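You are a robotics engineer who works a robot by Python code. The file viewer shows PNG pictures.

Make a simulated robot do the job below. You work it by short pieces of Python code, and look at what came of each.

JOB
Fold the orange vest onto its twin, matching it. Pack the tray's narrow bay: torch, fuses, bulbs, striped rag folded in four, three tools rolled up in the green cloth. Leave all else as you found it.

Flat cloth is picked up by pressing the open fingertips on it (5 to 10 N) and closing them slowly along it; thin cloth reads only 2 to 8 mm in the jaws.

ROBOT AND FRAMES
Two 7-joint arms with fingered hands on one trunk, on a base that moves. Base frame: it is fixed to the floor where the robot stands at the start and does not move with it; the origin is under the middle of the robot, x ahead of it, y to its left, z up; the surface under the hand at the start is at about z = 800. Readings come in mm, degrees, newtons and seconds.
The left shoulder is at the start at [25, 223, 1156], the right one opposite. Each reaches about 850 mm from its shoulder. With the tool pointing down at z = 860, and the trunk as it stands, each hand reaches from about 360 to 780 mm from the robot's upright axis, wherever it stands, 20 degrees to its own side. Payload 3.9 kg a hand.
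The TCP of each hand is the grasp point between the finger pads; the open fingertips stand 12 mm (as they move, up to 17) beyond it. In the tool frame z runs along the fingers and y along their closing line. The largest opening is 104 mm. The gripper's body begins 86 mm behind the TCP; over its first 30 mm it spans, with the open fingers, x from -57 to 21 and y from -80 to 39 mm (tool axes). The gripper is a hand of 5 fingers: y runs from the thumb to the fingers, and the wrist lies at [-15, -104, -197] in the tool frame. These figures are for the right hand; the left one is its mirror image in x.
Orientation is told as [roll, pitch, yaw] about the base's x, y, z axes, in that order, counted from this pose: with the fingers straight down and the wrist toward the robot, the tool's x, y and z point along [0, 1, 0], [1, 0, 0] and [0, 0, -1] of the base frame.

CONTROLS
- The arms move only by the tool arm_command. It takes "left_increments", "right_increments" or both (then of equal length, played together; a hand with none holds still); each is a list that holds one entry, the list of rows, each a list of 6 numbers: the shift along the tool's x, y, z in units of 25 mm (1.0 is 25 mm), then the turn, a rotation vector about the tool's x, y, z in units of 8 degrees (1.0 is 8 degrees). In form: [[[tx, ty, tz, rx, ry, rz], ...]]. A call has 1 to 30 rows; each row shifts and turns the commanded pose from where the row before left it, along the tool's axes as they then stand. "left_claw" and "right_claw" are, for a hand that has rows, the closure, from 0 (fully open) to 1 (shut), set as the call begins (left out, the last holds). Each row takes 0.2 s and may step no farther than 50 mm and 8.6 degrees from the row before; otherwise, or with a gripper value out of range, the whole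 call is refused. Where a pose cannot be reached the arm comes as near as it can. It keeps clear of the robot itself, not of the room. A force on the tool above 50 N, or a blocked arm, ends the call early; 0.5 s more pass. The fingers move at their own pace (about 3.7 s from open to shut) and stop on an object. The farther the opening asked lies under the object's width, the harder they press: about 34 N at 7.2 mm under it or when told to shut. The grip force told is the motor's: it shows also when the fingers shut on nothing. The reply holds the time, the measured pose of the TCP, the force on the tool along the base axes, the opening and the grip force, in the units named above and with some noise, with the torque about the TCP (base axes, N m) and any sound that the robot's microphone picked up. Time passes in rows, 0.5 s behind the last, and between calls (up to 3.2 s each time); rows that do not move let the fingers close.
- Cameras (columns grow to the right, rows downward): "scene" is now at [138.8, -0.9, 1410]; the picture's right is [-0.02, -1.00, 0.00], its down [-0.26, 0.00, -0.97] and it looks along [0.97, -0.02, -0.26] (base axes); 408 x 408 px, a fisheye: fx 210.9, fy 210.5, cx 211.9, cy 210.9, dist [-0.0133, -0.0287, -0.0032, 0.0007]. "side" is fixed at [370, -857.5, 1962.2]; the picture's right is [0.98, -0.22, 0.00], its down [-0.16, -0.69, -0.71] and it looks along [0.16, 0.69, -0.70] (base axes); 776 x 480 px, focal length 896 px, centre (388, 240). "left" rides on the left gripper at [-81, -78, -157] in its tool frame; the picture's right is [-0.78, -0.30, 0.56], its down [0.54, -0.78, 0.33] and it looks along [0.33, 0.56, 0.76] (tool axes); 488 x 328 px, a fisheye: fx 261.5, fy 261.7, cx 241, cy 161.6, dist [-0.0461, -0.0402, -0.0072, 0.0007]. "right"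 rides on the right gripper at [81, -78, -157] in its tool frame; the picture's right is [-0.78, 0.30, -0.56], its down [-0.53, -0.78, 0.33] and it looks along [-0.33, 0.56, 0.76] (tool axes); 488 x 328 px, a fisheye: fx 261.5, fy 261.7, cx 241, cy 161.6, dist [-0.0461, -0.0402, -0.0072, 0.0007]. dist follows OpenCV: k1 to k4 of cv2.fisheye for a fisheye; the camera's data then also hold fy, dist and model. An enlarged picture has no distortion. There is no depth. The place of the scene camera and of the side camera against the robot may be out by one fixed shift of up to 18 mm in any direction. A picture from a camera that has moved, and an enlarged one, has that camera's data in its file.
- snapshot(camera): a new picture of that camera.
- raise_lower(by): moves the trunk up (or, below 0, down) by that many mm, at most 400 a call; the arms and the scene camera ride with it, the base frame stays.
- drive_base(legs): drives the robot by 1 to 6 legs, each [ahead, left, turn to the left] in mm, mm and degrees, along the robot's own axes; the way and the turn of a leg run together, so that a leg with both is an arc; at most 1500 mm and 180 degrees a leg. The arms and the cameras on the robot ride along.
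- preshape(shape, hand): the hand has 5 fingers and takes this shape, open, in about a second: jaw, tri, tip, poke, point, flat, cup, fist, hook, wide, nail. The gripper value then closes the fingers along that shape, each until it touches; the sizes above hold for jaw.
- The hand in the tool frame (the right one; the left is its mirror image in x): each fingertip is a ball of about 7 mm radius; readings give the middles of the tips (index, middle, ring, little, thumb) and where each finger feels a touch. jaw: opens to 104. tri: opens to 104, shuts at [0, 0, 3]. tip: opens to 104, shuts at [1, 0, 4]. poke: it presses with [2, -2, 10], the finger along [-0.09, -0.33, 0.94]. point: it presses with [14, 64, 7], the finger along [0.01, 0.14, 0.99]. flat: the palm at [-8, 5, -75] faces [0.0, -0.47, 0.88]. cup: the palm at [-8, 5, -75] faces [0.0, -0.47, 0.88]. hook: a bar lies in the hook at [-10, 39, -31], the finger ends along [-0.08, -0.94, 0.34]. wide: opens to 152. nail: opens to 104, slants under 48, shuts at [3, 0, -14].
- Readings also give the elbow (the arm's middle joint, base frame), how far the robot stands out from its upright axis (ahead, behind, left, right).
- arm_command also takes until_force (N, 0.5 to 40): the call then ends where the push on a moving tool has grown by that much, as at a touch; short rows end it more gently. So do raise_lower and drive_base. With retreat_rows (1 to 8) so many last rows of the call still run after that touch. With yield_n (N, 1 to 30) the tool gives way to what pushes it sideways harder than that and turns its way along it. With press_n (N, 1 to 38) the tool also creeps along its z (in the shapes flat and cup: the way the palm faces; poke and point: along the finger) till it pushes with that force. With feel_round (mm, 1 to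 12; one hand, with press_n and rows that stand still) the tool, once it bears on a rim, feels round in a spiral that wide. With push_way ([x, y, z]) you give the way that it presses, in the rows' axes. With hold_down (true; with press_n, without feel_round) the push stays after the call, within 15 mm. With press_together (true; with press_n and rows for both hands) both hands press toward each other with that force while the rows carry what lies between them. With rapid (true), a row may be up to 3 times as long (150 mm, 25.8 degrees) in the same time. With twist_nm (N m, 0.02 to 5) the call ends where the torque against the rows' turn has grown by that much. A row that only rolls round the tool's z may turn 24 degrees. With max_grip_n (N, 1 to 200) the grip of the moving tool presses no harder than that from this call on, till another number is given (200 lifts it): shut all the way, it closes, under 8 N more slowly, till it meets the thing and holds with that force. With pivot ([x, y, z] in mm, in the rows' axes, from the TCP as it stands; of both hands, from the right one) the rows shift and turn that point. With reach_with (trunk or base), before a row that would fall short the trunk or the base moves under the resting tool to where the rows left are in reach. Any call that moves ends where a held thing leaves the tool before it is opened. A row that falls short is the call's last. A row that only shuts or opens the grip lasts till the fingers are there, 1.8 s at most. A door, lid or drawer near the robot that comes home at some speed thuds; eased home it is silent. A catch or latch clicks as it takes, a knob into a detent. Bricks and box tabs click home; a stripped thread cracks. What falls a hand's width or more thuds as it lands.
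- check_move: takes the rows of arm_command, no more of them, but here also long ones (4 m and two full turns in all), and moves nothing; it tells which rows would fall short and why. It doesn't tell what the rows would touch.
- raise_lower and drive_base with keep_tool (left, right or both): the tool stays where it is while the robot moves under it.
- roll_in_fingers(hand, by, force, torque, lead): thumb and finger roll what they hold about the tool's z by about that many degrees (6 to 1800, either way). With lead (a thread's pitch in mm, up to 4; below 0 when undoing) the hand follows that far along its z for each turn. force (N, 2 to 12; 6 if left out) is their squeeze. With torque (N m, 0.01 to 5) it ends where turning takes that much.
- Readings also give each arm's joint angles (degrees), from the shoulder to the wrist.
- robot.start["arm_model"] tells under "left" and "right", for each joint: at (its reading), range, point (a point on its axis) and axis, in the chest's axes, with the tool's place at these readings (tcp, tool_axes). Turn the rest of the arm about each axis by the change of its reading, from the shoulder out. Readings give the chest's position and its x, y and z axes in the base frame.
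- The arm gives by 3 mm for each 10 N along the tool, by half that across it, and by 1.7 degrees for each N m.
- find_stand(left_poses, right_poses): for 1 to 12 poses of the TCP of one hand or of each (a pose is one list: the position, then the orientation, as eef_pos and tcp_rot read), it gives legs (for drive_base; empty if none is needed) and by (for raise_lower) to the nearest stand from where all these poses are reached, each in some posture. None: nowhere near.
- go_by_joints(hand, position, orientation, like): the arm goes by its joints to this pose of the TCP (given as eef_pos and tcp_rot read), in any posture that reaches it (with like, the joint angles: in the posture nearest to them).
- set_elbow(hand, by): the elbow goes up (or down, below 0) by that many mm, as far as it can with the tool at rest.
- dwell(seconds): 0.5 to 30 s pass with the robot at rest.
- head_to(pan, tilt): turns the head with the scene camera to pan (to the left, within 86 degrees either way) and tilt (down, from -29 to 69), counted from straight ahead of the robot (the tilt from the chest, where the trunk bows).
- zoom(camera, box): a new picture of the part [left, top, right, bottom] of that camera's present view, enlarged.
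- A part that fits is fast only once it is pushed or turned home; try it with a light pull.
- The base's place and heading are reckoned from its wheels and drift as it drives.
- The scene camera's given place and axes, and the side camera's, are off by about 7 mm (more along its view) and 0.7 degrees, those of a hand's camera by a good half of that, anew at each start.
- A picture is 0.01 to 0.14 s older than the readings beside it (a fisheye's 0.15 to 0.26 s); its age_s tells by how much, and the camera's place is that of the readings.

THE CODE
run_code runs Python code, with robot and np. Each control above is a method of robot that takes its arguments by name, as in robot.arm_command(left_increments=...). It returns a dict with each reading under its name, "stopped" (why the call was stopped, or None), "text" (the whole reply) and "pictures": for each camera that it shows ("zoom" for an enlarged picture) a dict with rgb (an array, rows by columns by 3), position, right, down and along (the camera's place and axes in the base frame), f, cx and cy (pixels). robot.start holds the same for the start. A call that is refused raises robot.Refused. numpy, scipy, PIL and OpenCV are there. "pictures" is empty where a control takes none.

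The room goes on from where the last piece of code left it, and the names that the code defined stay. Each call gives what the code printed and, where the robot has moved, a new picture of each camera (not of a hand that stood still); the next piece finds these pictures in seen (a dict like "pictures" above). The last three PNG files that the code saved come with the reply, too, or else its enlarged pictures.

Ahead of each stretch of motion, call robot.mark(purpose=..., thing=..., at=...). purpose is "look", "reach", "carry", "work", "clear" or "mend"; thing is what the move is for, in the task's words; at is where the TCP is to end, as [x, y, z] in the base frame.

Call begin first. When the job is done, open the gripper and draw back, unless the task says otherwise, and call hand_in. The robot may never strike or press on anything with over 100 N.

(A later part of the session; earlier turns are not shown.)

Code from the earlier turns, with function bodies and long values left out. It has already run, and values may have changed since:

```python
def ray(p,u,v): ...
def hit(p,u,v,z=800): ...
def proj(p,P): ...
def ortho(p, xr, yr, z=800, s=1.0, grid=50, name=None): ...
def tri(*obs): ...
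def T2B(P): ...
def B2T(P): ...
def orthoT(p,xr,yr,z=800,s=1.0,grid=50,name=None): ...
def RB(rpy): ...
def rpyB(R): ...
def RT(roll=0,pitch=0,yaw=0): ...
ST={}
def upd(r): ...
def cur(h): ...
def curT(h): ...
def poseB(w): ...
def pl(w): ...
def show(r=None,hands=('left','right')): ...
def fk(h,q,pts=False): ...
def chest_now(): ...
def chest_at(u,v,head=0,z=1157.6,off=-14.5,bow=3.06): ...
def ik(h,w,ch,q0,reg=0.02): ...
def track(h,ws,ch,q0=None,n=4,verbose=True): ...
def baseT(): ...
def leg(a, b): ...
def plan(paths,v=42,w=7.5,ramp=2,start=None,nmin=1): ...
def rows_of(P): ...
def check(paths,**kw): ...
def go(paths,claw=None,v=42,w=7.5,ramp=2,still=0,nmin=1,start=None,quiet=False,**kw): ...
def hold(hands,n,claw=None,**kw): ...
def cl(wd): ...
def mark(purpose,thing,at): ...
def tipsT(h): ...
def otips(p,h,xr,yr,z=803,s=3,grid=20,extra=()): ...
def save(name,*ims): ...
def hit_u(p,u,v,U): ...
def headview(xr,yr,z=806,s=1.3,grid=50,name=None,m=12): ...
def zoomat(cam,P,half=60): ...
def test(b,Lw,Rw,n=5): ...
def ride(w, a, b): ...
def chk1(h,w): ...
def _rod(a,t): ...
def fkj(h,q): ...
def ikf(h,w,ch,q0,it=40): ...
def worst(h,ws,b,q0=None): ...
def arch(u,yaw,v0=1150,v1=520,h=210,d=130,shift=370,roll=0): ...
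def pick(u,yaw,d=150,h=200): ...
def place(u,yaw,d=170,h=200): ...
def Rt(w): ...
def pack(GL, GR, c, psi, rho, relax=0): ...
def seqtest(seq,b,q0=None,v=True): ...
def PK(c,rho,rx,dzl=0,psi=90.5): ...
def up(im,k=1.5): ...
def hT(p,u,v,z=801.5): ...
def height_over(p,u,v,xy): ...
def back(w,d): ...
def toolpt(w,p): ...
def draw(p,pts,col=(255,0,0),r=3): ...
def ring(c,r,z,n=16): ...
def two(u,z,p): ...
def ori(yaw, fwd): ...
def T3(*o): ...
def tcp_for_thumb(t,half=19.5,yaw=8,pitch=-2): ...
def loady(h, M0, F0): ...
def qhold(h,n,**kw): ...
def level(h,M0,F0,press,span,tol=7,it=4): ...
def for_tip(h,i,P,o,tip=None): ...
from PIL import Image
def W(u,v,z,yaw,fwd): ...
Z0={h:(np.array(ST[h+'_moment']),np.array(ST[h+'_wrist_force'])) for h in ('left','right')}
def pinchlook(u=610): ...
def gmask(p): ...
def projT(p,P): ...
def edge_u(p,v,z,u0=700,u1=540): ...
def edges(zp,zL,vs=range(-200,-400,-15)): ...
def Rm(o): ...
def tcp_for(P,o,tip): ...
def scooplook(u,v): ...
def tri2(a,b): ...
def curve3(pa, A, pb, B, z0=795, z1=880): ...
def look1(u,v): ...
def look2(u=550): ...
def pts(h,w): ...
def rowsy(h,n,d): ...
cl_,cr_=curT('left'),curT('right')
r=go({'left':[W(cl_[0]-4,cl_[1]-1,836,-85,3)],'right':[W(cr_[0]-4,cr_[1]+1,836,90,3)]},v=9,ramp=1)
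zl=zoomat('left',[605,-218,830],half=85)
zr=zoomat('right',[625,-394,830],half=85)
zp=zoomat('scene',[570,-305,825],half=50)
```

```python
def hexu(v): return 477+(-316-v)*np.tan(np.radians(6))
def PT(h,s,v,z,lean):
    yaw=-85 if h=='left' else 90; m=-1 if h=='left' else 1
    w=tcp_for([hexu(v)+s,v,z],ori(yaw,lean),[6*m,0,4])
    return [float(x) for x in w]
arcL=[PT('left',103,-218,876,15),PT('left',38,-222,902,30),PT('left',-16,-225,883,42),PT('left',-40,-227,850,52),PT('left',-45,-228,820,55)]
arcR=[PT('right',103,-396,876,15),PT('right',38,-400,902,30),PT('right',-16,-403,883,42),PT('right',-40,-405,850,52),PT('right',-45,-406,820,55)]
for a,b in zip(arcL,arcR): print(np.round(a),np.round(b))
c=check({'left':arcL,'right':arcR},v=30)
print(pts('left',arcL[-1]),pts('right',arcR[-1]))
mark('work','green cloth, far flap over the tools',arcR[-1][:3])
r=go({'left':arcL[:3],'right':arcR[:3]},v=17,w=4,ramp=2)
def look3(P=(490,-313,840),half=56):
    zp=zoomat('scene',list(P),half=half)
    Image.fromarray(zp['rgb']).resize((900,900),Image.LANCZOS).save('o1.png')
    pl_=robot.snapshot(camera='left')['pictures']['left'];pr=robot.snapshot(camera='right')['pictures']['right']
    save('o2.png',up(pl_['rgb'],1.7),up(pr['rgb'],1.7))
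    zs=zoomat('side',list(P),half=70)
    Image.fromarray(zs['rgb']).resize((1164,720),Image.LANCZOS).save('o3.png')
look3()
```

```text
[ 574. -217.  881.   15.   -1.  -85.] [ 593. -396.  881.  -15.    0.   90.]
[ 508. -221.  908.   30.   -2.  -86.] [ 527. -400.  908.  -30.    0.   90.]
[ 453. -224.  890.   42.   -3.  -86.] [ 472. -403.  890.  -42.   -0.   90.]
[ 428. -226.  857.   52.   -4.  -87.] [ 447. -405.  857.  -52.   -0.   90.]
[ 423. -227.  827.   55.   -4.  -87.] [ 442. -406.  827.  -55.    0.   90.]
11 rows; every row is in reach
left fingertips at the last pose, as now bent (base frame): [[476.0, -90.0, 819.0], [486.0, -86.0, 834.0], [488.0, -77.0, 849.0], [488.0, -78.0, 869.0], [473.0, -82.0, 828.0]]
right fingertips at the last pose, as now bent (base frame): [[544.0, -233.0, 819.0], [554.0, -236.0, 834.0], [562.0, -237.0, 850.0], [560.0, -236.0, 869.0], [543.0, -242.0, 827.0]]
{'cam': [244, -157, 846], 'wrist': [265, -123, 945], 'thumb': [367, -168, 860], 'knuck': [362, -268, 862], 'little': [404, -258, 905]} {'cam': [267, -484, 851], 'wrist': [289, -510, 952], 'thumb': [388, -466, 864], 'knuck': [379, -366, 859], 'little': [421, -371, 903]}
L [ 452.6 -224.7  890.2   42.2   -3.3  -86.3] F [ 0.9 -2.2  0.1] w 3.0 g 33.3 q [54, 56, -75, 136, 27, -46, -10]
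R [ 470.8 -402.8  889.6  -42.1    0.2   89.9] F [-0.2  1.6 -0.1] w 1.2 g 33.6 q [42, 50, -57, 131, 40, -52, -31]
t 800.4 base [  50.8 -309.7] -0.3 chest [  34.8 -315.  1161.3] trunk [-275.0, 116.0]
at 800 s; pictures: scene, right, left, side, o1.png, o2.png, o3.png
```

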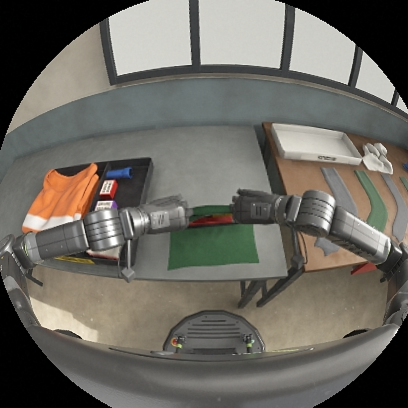

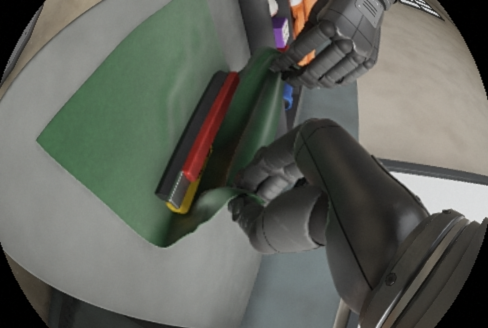

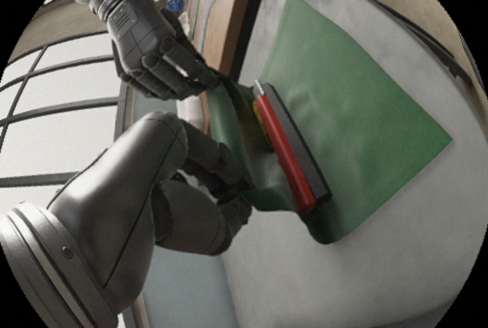

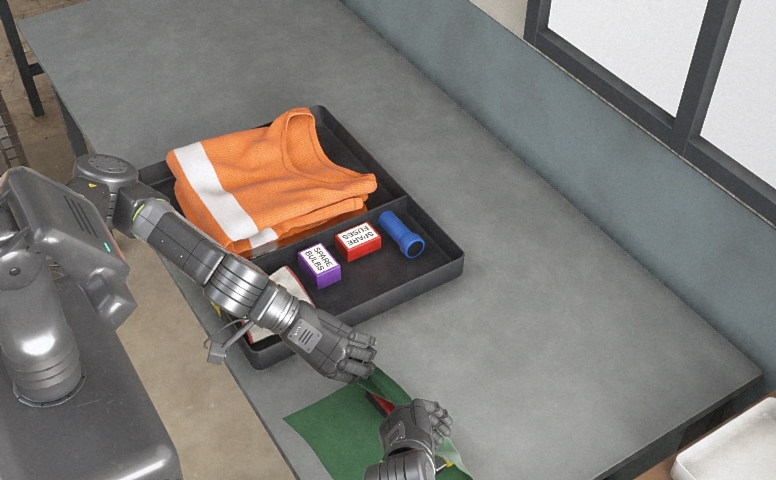

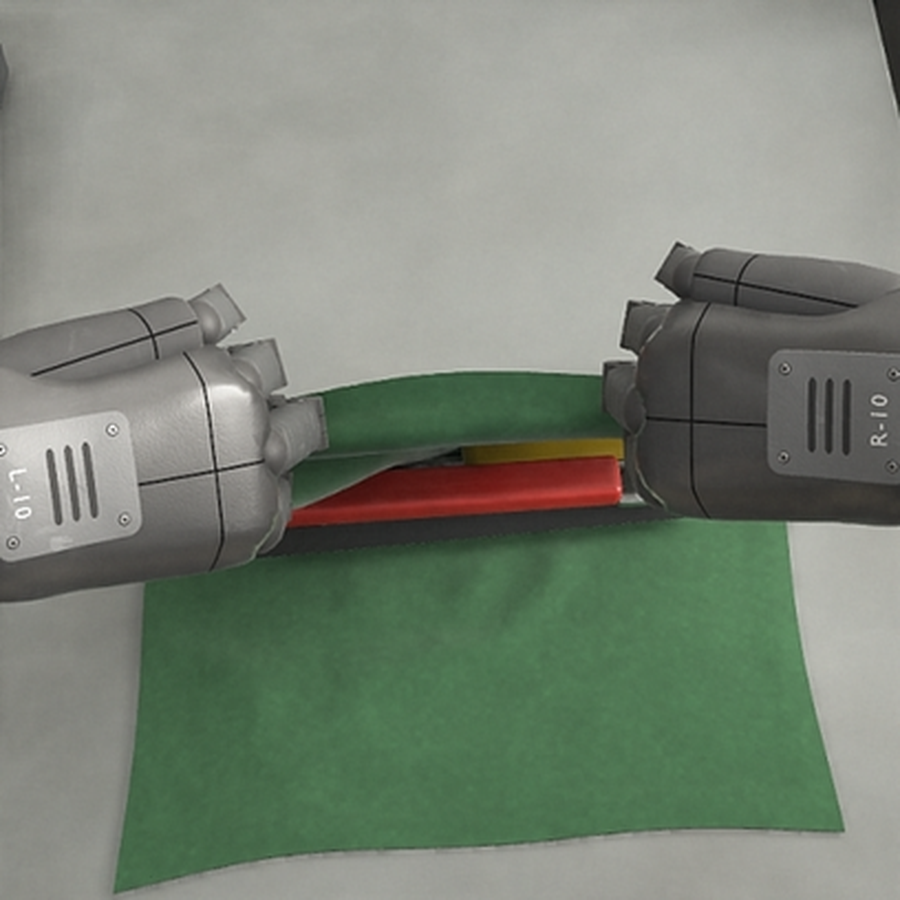

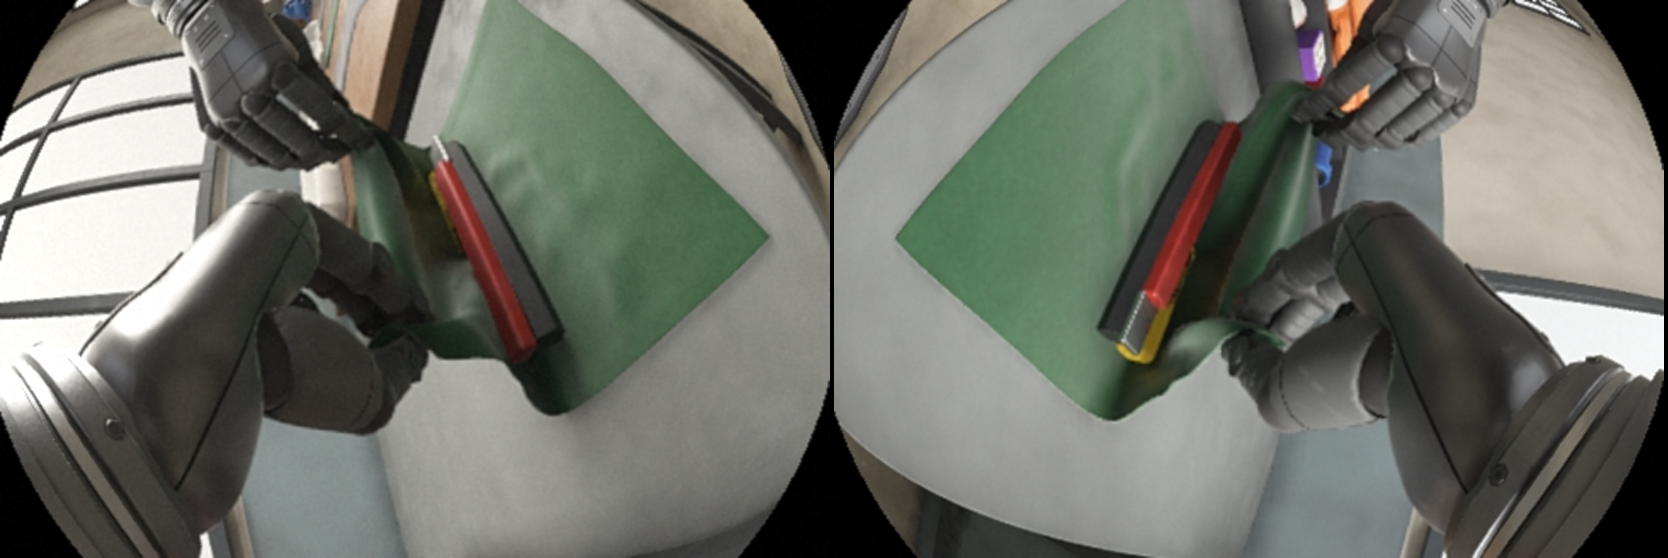

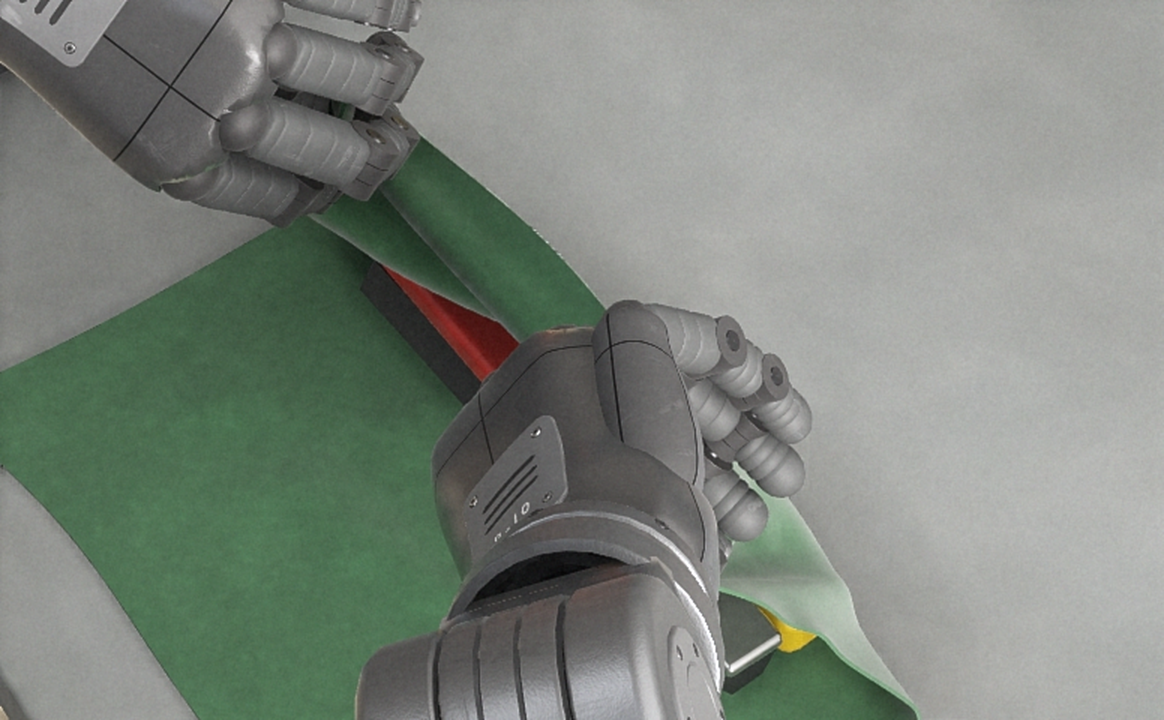

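```python
def ends(P=(470,-313,835),half=95):
    zl=zoomat('left',[P[0]-8,-255,P[2]],half=half); zr=zoomat('right',[P[0]+8,-375,P[2]],half=half)
    def upright(p):
        # turn the picture so that world up points up
        zv=np.array([0,0,1.]); a=np.degrees(np.arctan2(np.dot(zv,p['right']),-np.dot(zv,p['down'])))
        im=Image.fromarray(p['rgb']).resize((860,860),Image.LANCZOS).rotate(a,Image.BICUBIC)
        return np.array(im)
    save('o1.png',upright(zl),upright(zr)); return zl,zr
zl,zr=ends()
```

```text
at 800 s; pictures: o1.png
```

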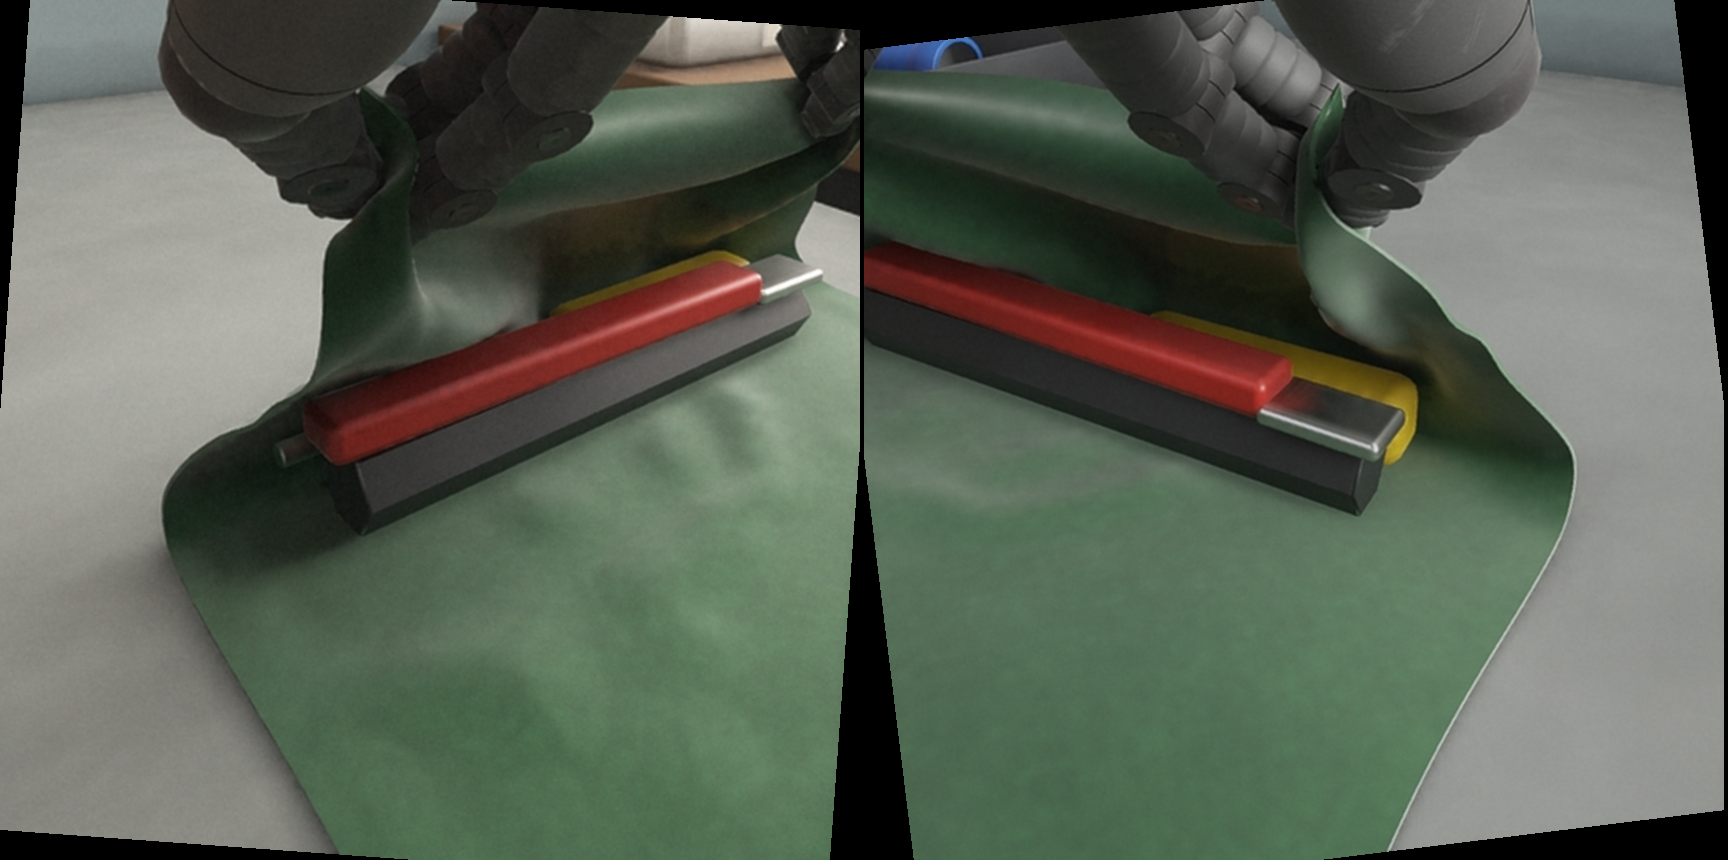

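```python
r=go({'left':[PT('left',-46,-227,868,53)],'right':[PT('right',-39,-405,866,53)]},v=9,w=3,ramp=1)
zl,zr=ends()
zp=zoomat('scene',[470,-313,835],half=56)
Image.fromarray(zp['rgb']).resize((800,800),Image.LANCZOS).save('o2.png')
```

```text
L [ 421.7 -226.8  875.5   52.9   -4.1  -86.8] F [ 1.  -3.1  0. ] w 1.6 g 34.4 q [38, 57, -74, 140, -2, -45, -4]
R [ 447.7 -405.2  874.   -53.3    0.1   90. ] F [-0.1  2.  -0.3] w 1.2 g 33.7 q [29, 52, -57, 136, 17, -45, -28]
t 801.9 base [  50.8 -309.7] -0.3 chest [  34.3 -315.1 1161.3] trunk [-275.0, 116.0]
at 802 s; pictures: scene, right, left, side, o1.png, o2.png
```

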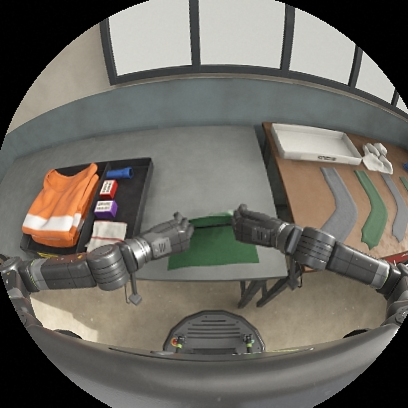

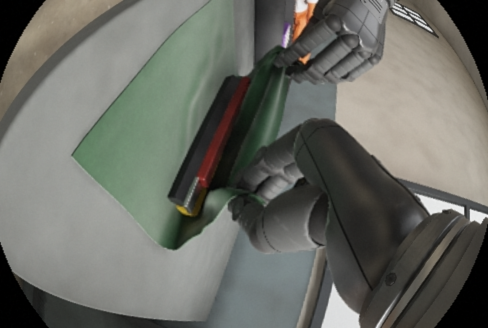

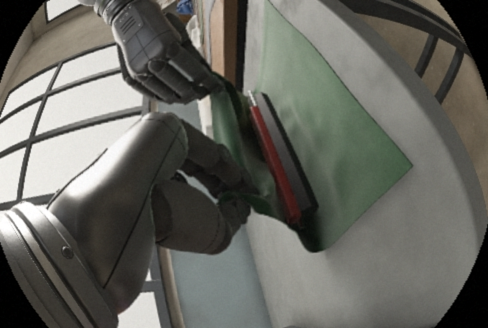

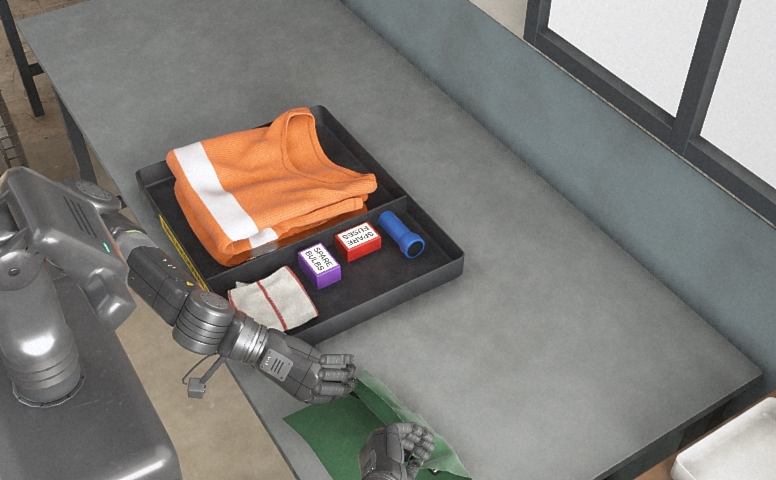

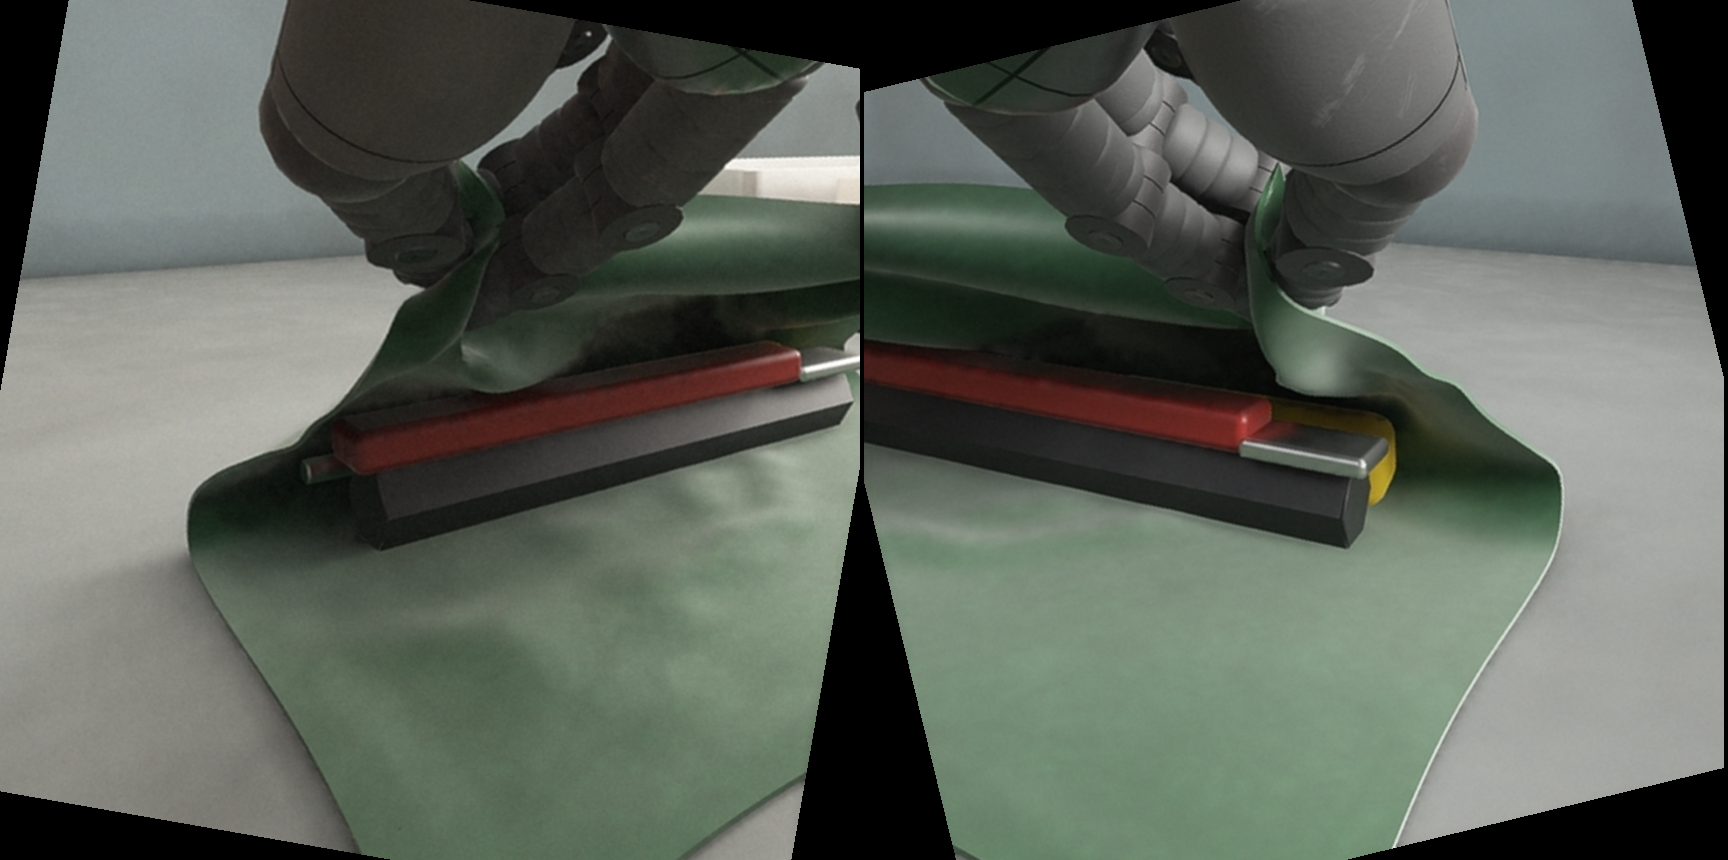

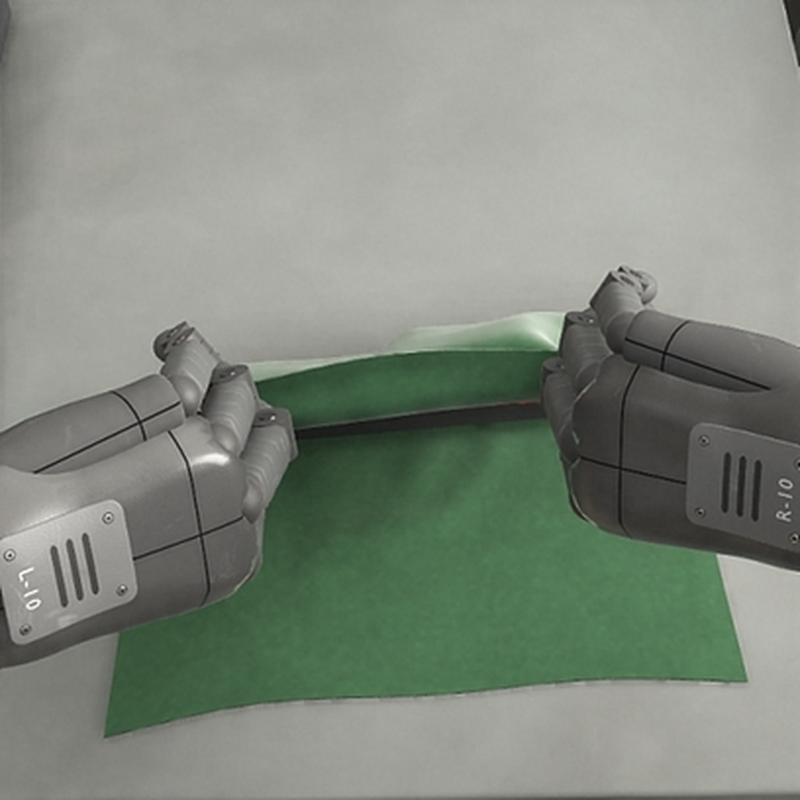

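```python
r=go({'left':[PT('left',-54,-228,850,55),PT('left',-54,-228,828,55)],'right':[PT('right',-47,-405,848,55),PT('right',-47,-405,828,55)]},v=8,w=3,ramp=1)
zl,zr=ends((460,-313,825))
zp=zoomat('scene',[470,-313,825],half=56)
Image.fromarray(zp['rgb']).resize((800,800),Image.LANCZOS).save('o2.png')
zs=zoomat('side',[470,-300,825],half=70)
Image.fromarray(zs['rgb']).resize((1164,720),Image.LANCZOS).save('o3.png')
```

```text
L [ 413.5 -226.8  834.8   55.    -3.8  -87.2] F [ 1.  -2.9  0.4] w 1.4 g 33.8 q [31, 56, -75, 136, -15, -40, 0]
R [ 439.3 -405.1  834.3  -54.5    0.2   90.1] F [-0.3  1.8 -0.5] w 0.9 g 33.4 q [22, 51, -58, 132, 8, -39, -28]
t 804.3 base [  50.8 -309.7] -0.3 chest [  34.  -315.1 1161.3] trunk [-275.0, 116.0]
at 804 s; pictures: scene, right, left, side, o1.png, o2.png, o3.png
```

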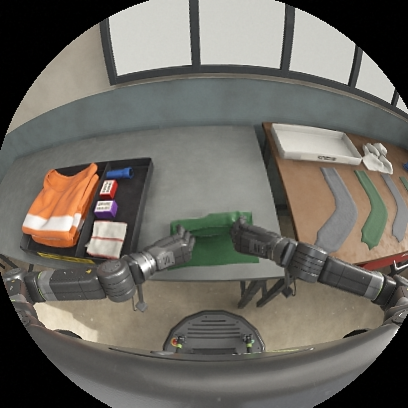

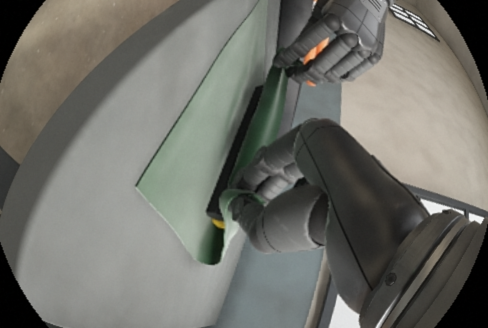

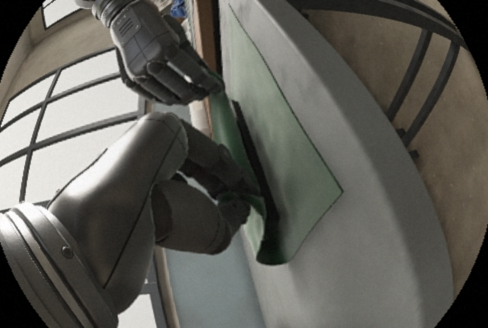

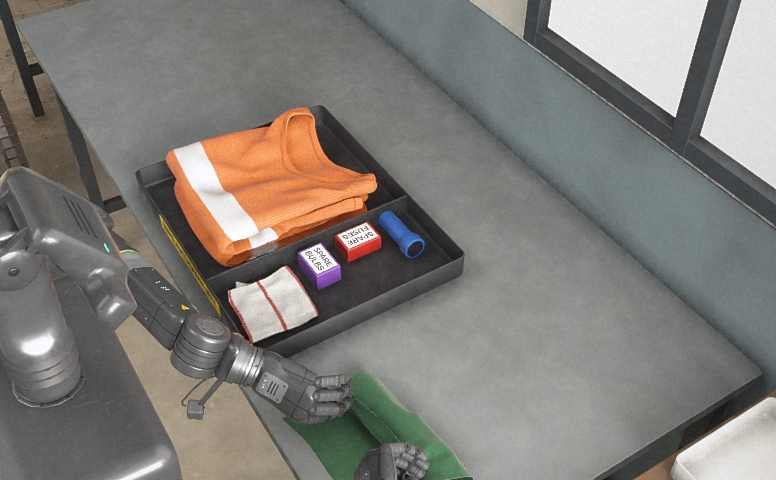

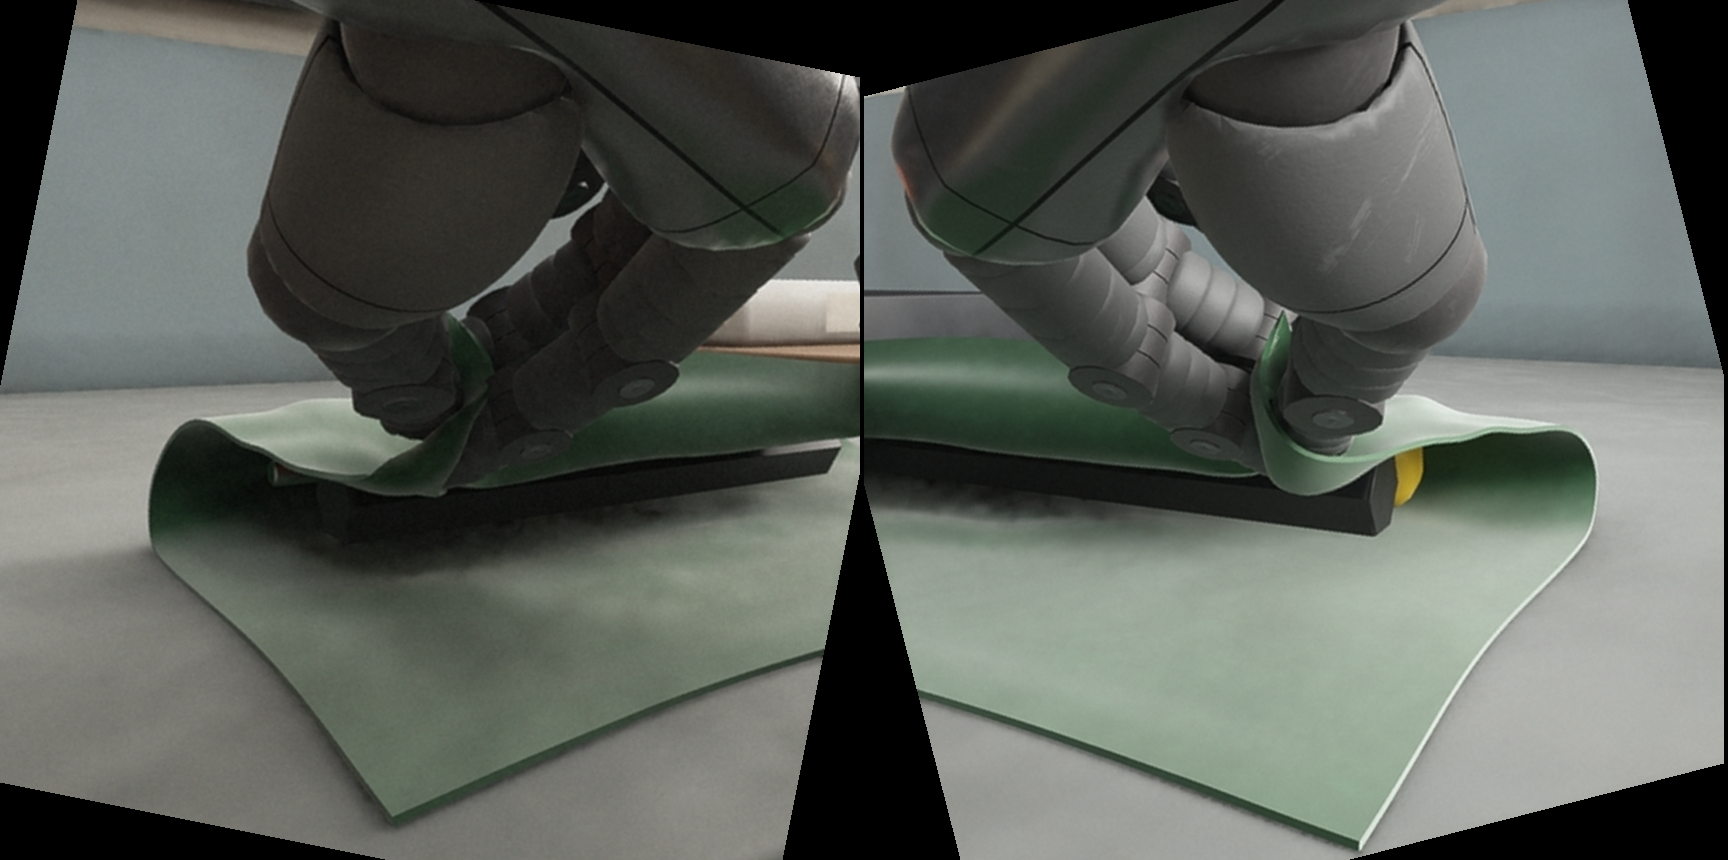

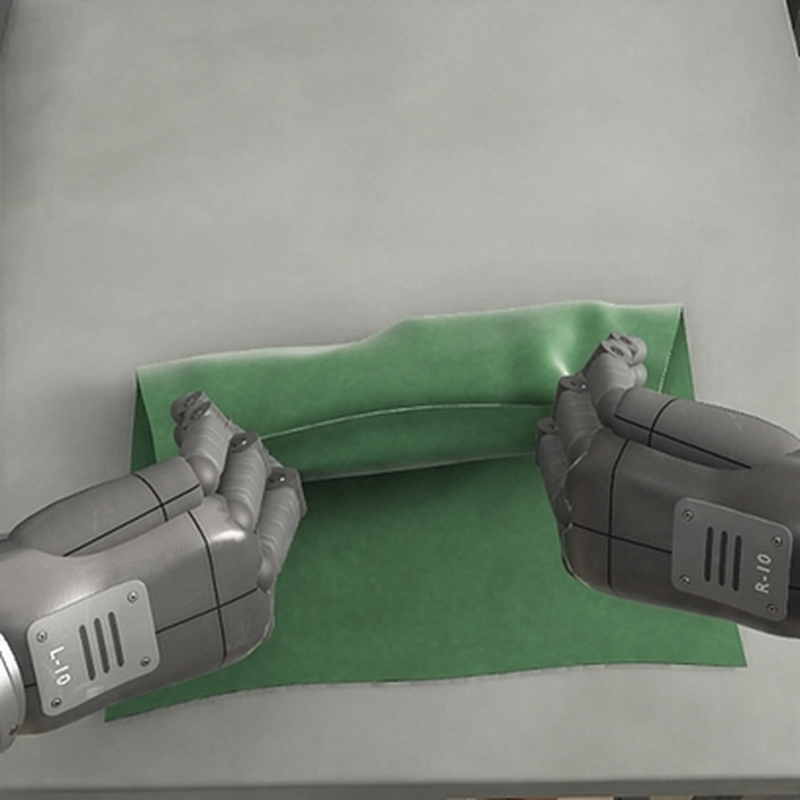

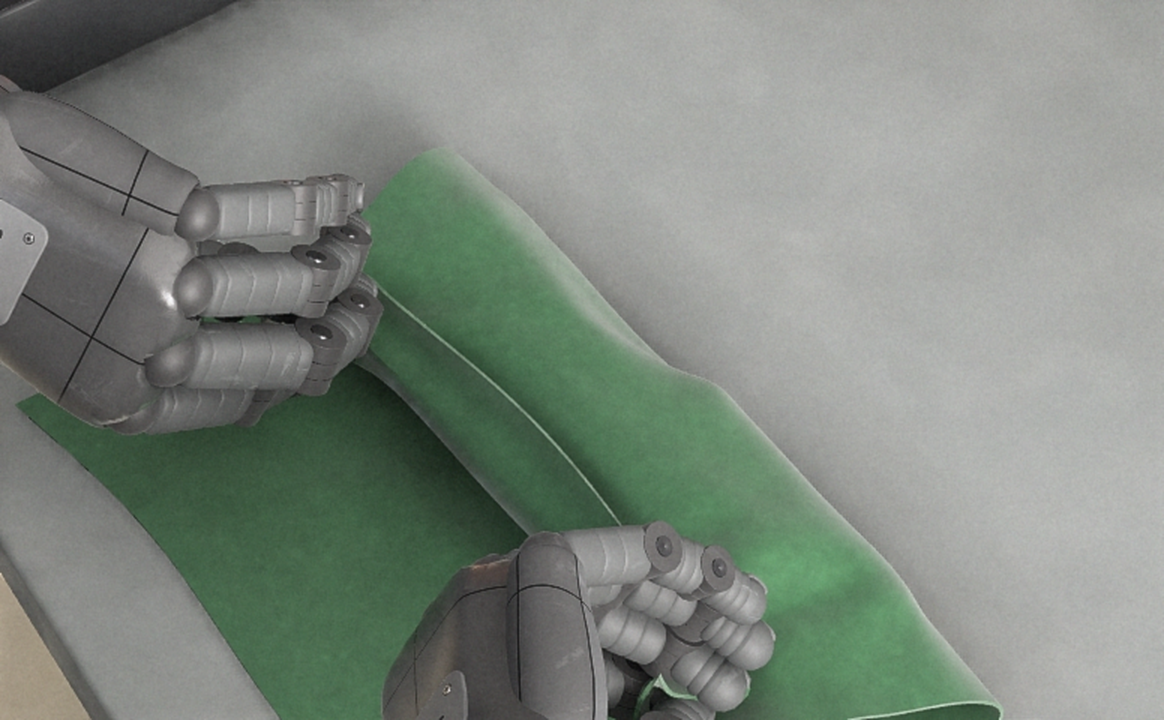

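```python
r=go({'left':[PT('left',-51,-227,812,55)],'right':[PT('right',-44,-405,812,55)]},v=5,w=3,ramp=1)
mark('clear','green cloth, far flap',[385,-215,870])
r=hold(['left'],4,claw={'left':cl(34)})
c=curT('left')
r=go({'left':[W(c[0]-14,c[1]+2,c[2]+12,-85,52),W(392,-212,872,-80,36)]},v=9,w=3,ramp=1)
zl,zr=ends((460,-313,825))
zp=zoomat('scene',[470,-313,825],half=56)
Image.fromarray(zp['rgb']).resize((800,800),Image.LANCZOS).save('o2.png')
zs=zoomat('side',[470,-300,825],half=70)
Image.fromarray(zs['rgb']).resize((1164,720),Image.LANCZOS).save('o3.png')
```

```text
L [ 416.5 -227.   819.8   54.9   -3.9  -87.2] F [ 1.  -2.8  0.6] w 1.4 g 34.1 q [29, 55, -75, 133, -17, -38, 1]
R [ 442.1 -405.2  820.2  -55.4   -0.3   89.9] F [-0.4  1.7 -0.1] w 0.9 g 34.5 q [19, 50, -57, 130, 5, -36, -28]
t 805.6 base [  50.8 -309.7] -0.3 chest [  33.9 -315.  1161.3] trunk [-275.0, 116.0]
L [ 417.5 -226.1  818.1   54.9   -3.8  -87.1] F [ 0.1 -0.6  0.1] w 35.0 g 0.1 q [29, 55, -75, 133, -17, -38, 1]
t 807.9 base [  50.8 -309.7] -0.3 chest [  33.9 -314.9 1161.3] trunk [-275.0, 116.0]
L [ 392.3 -211.3  872.1   35.6   -6.1  -81.9] F [ 0.2 -0.1 -0.1] w 35.0 g 0.1 q [45, 62, -74, 143, 20, -46, 0]
t 810.0 base [  50.8 -309.7] -0.3 chest [  34.  -314.7 1161.3] trunk [-275.0, 116.0]
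at 810 s; pictures: scene, right, left, side, o1.png, o2.png, o3.png
```

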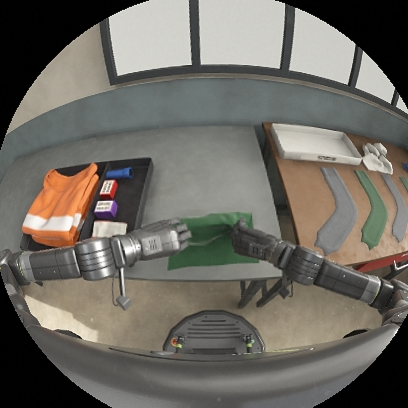

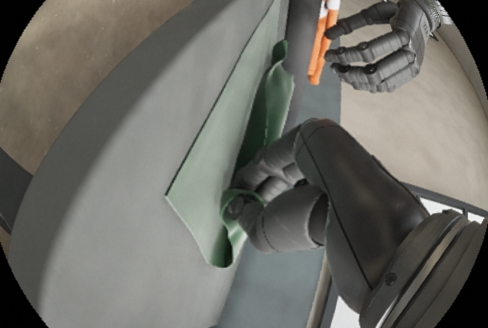

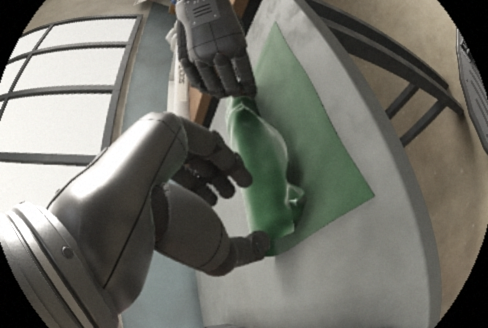

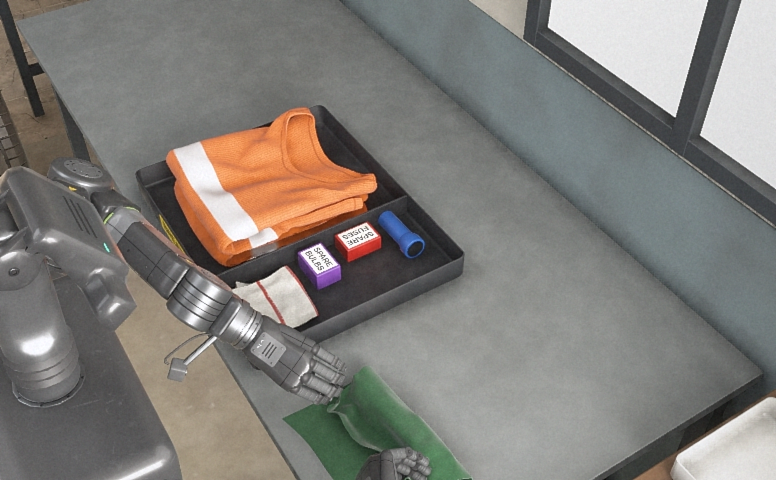

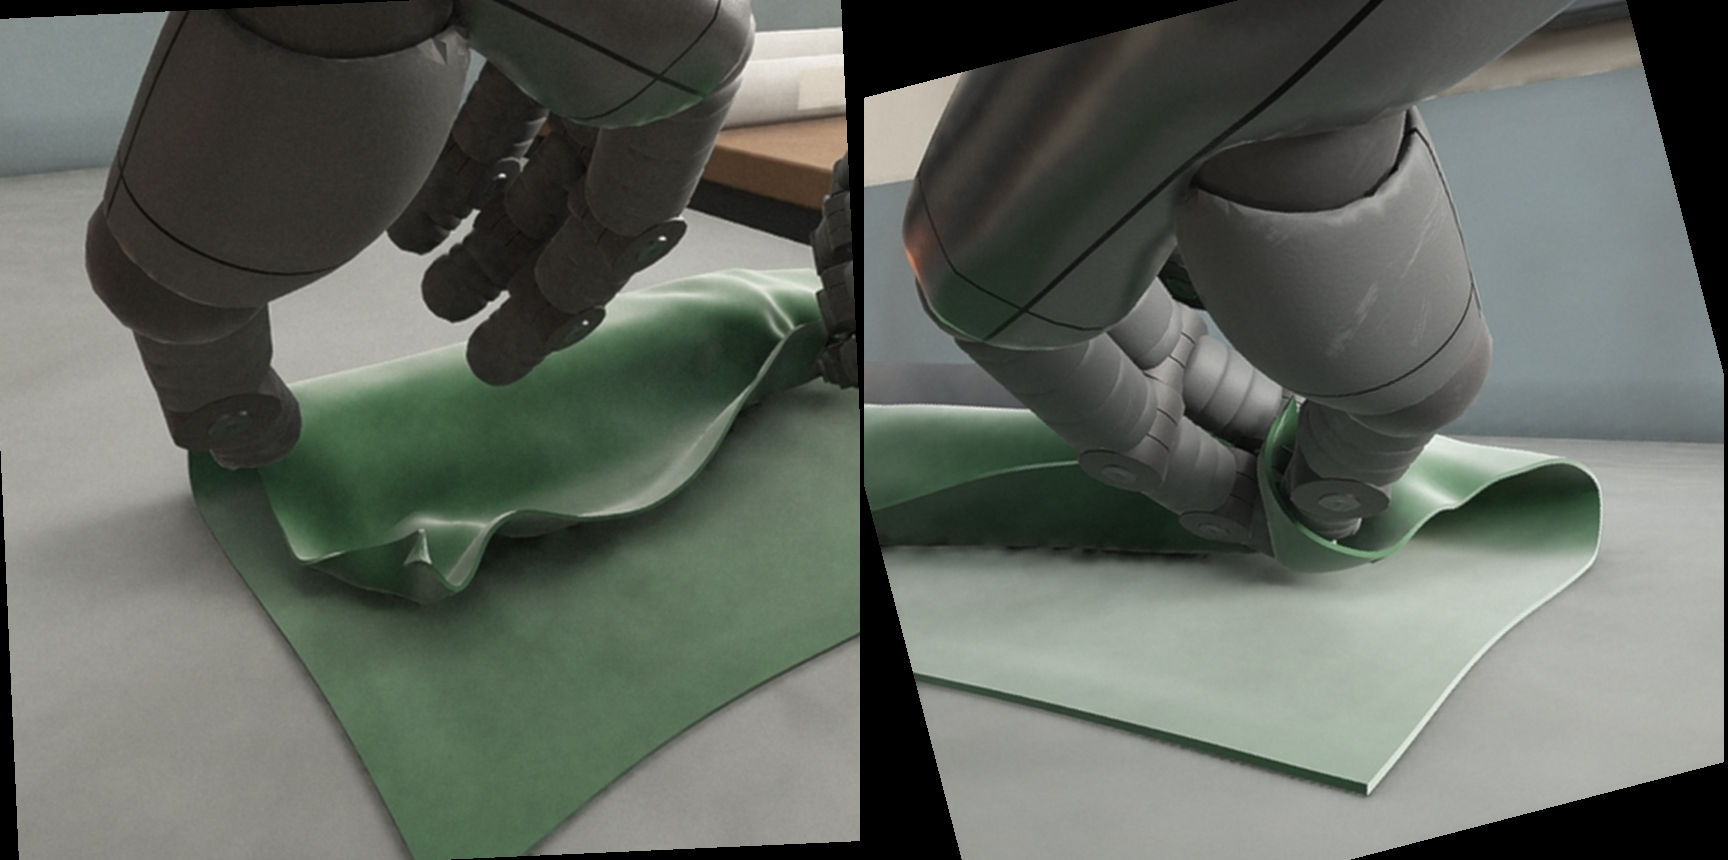

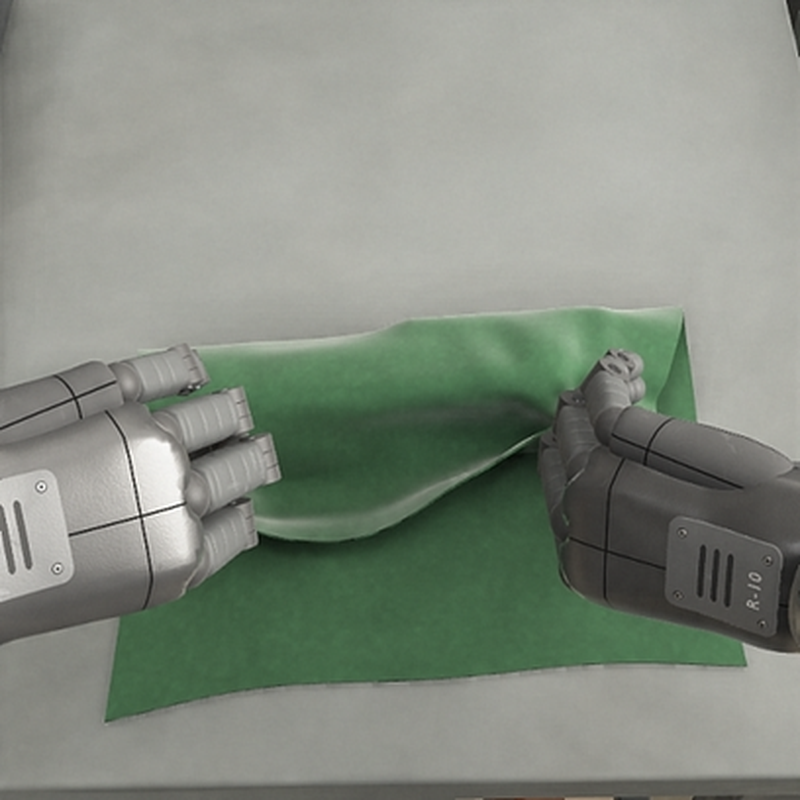

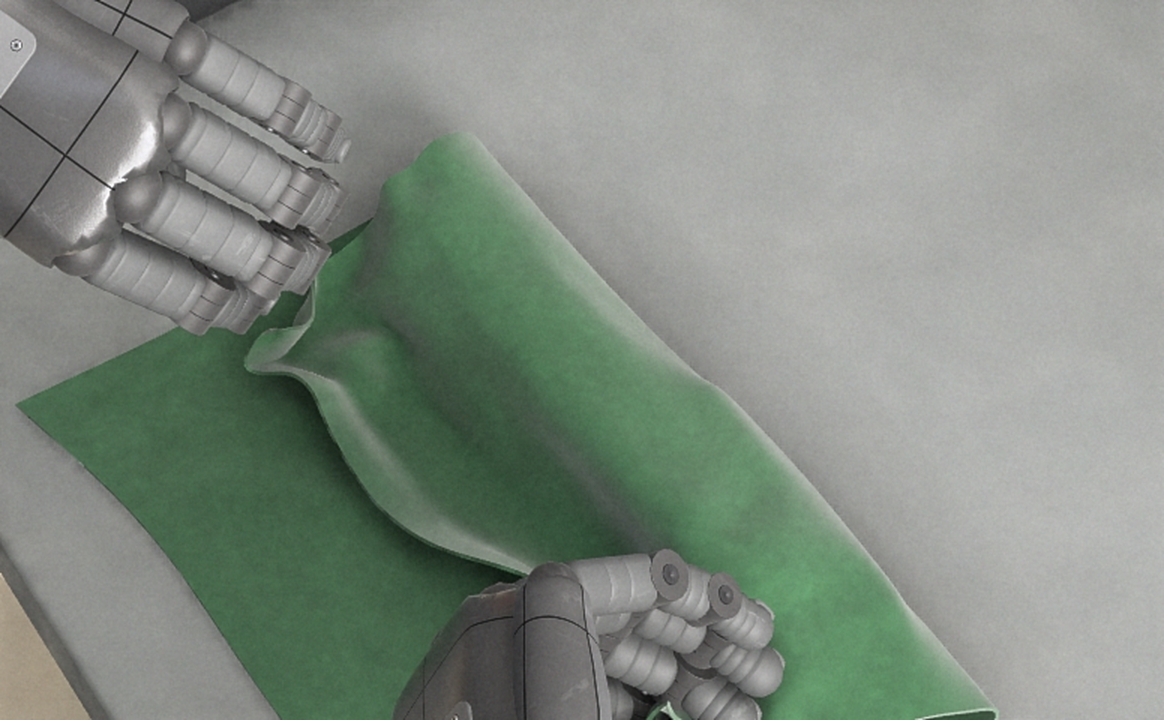

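```python
r=hold(['right'],4,claw={'right':cl(34)})
c=curT('right')
r=go({'right':[W(c[0]-14,c[1]-2,c[2]+12,90,52),W(412,-425,872,82,36)]},v=9,w=3,ramp=1)
zl,zr=ends((450,-313,820))
zp=zoomat('scene',[450,-313,820],half=56)
Image.fromarray(zp['rgb']).resize((800,800),Image.LANCZOS).save('o2.png')
zs=zoomat('side',[470,-300,825],half=70)
Image.fromarray(zs['rgb']).resize((1164,720),Image.LANCZOS).save('o3.png')
```

```text
R [ 444.3 -405.   819.2  -55.5   -0.3   89.8] F [ 0.1 -0.9 -0.2] w 35.2 g 0.1 q [20, 50, -57, 129, 5, -36, -28]
t 812.4 base [  50.8 -309.7] -0.3 chest [  34.  -314.9 1161.3] trunk [-275.0, 116.0]
R [ 412.4 -425.   872.2  -35.4   -4.5   83.3] F [-0.1 -0.5 -0.1] w 35.2 g 0.0 q [31, 57, -53, 139, 34, -50, -19]
t 814.8 base [  50.8 -309.7] -0.3 chest [  34.2 -315.  1161.3] trunk [-275.0, 116.0]
at 815 s; pictures: scene, right, side, o1.png, o2.png, o3.png
```

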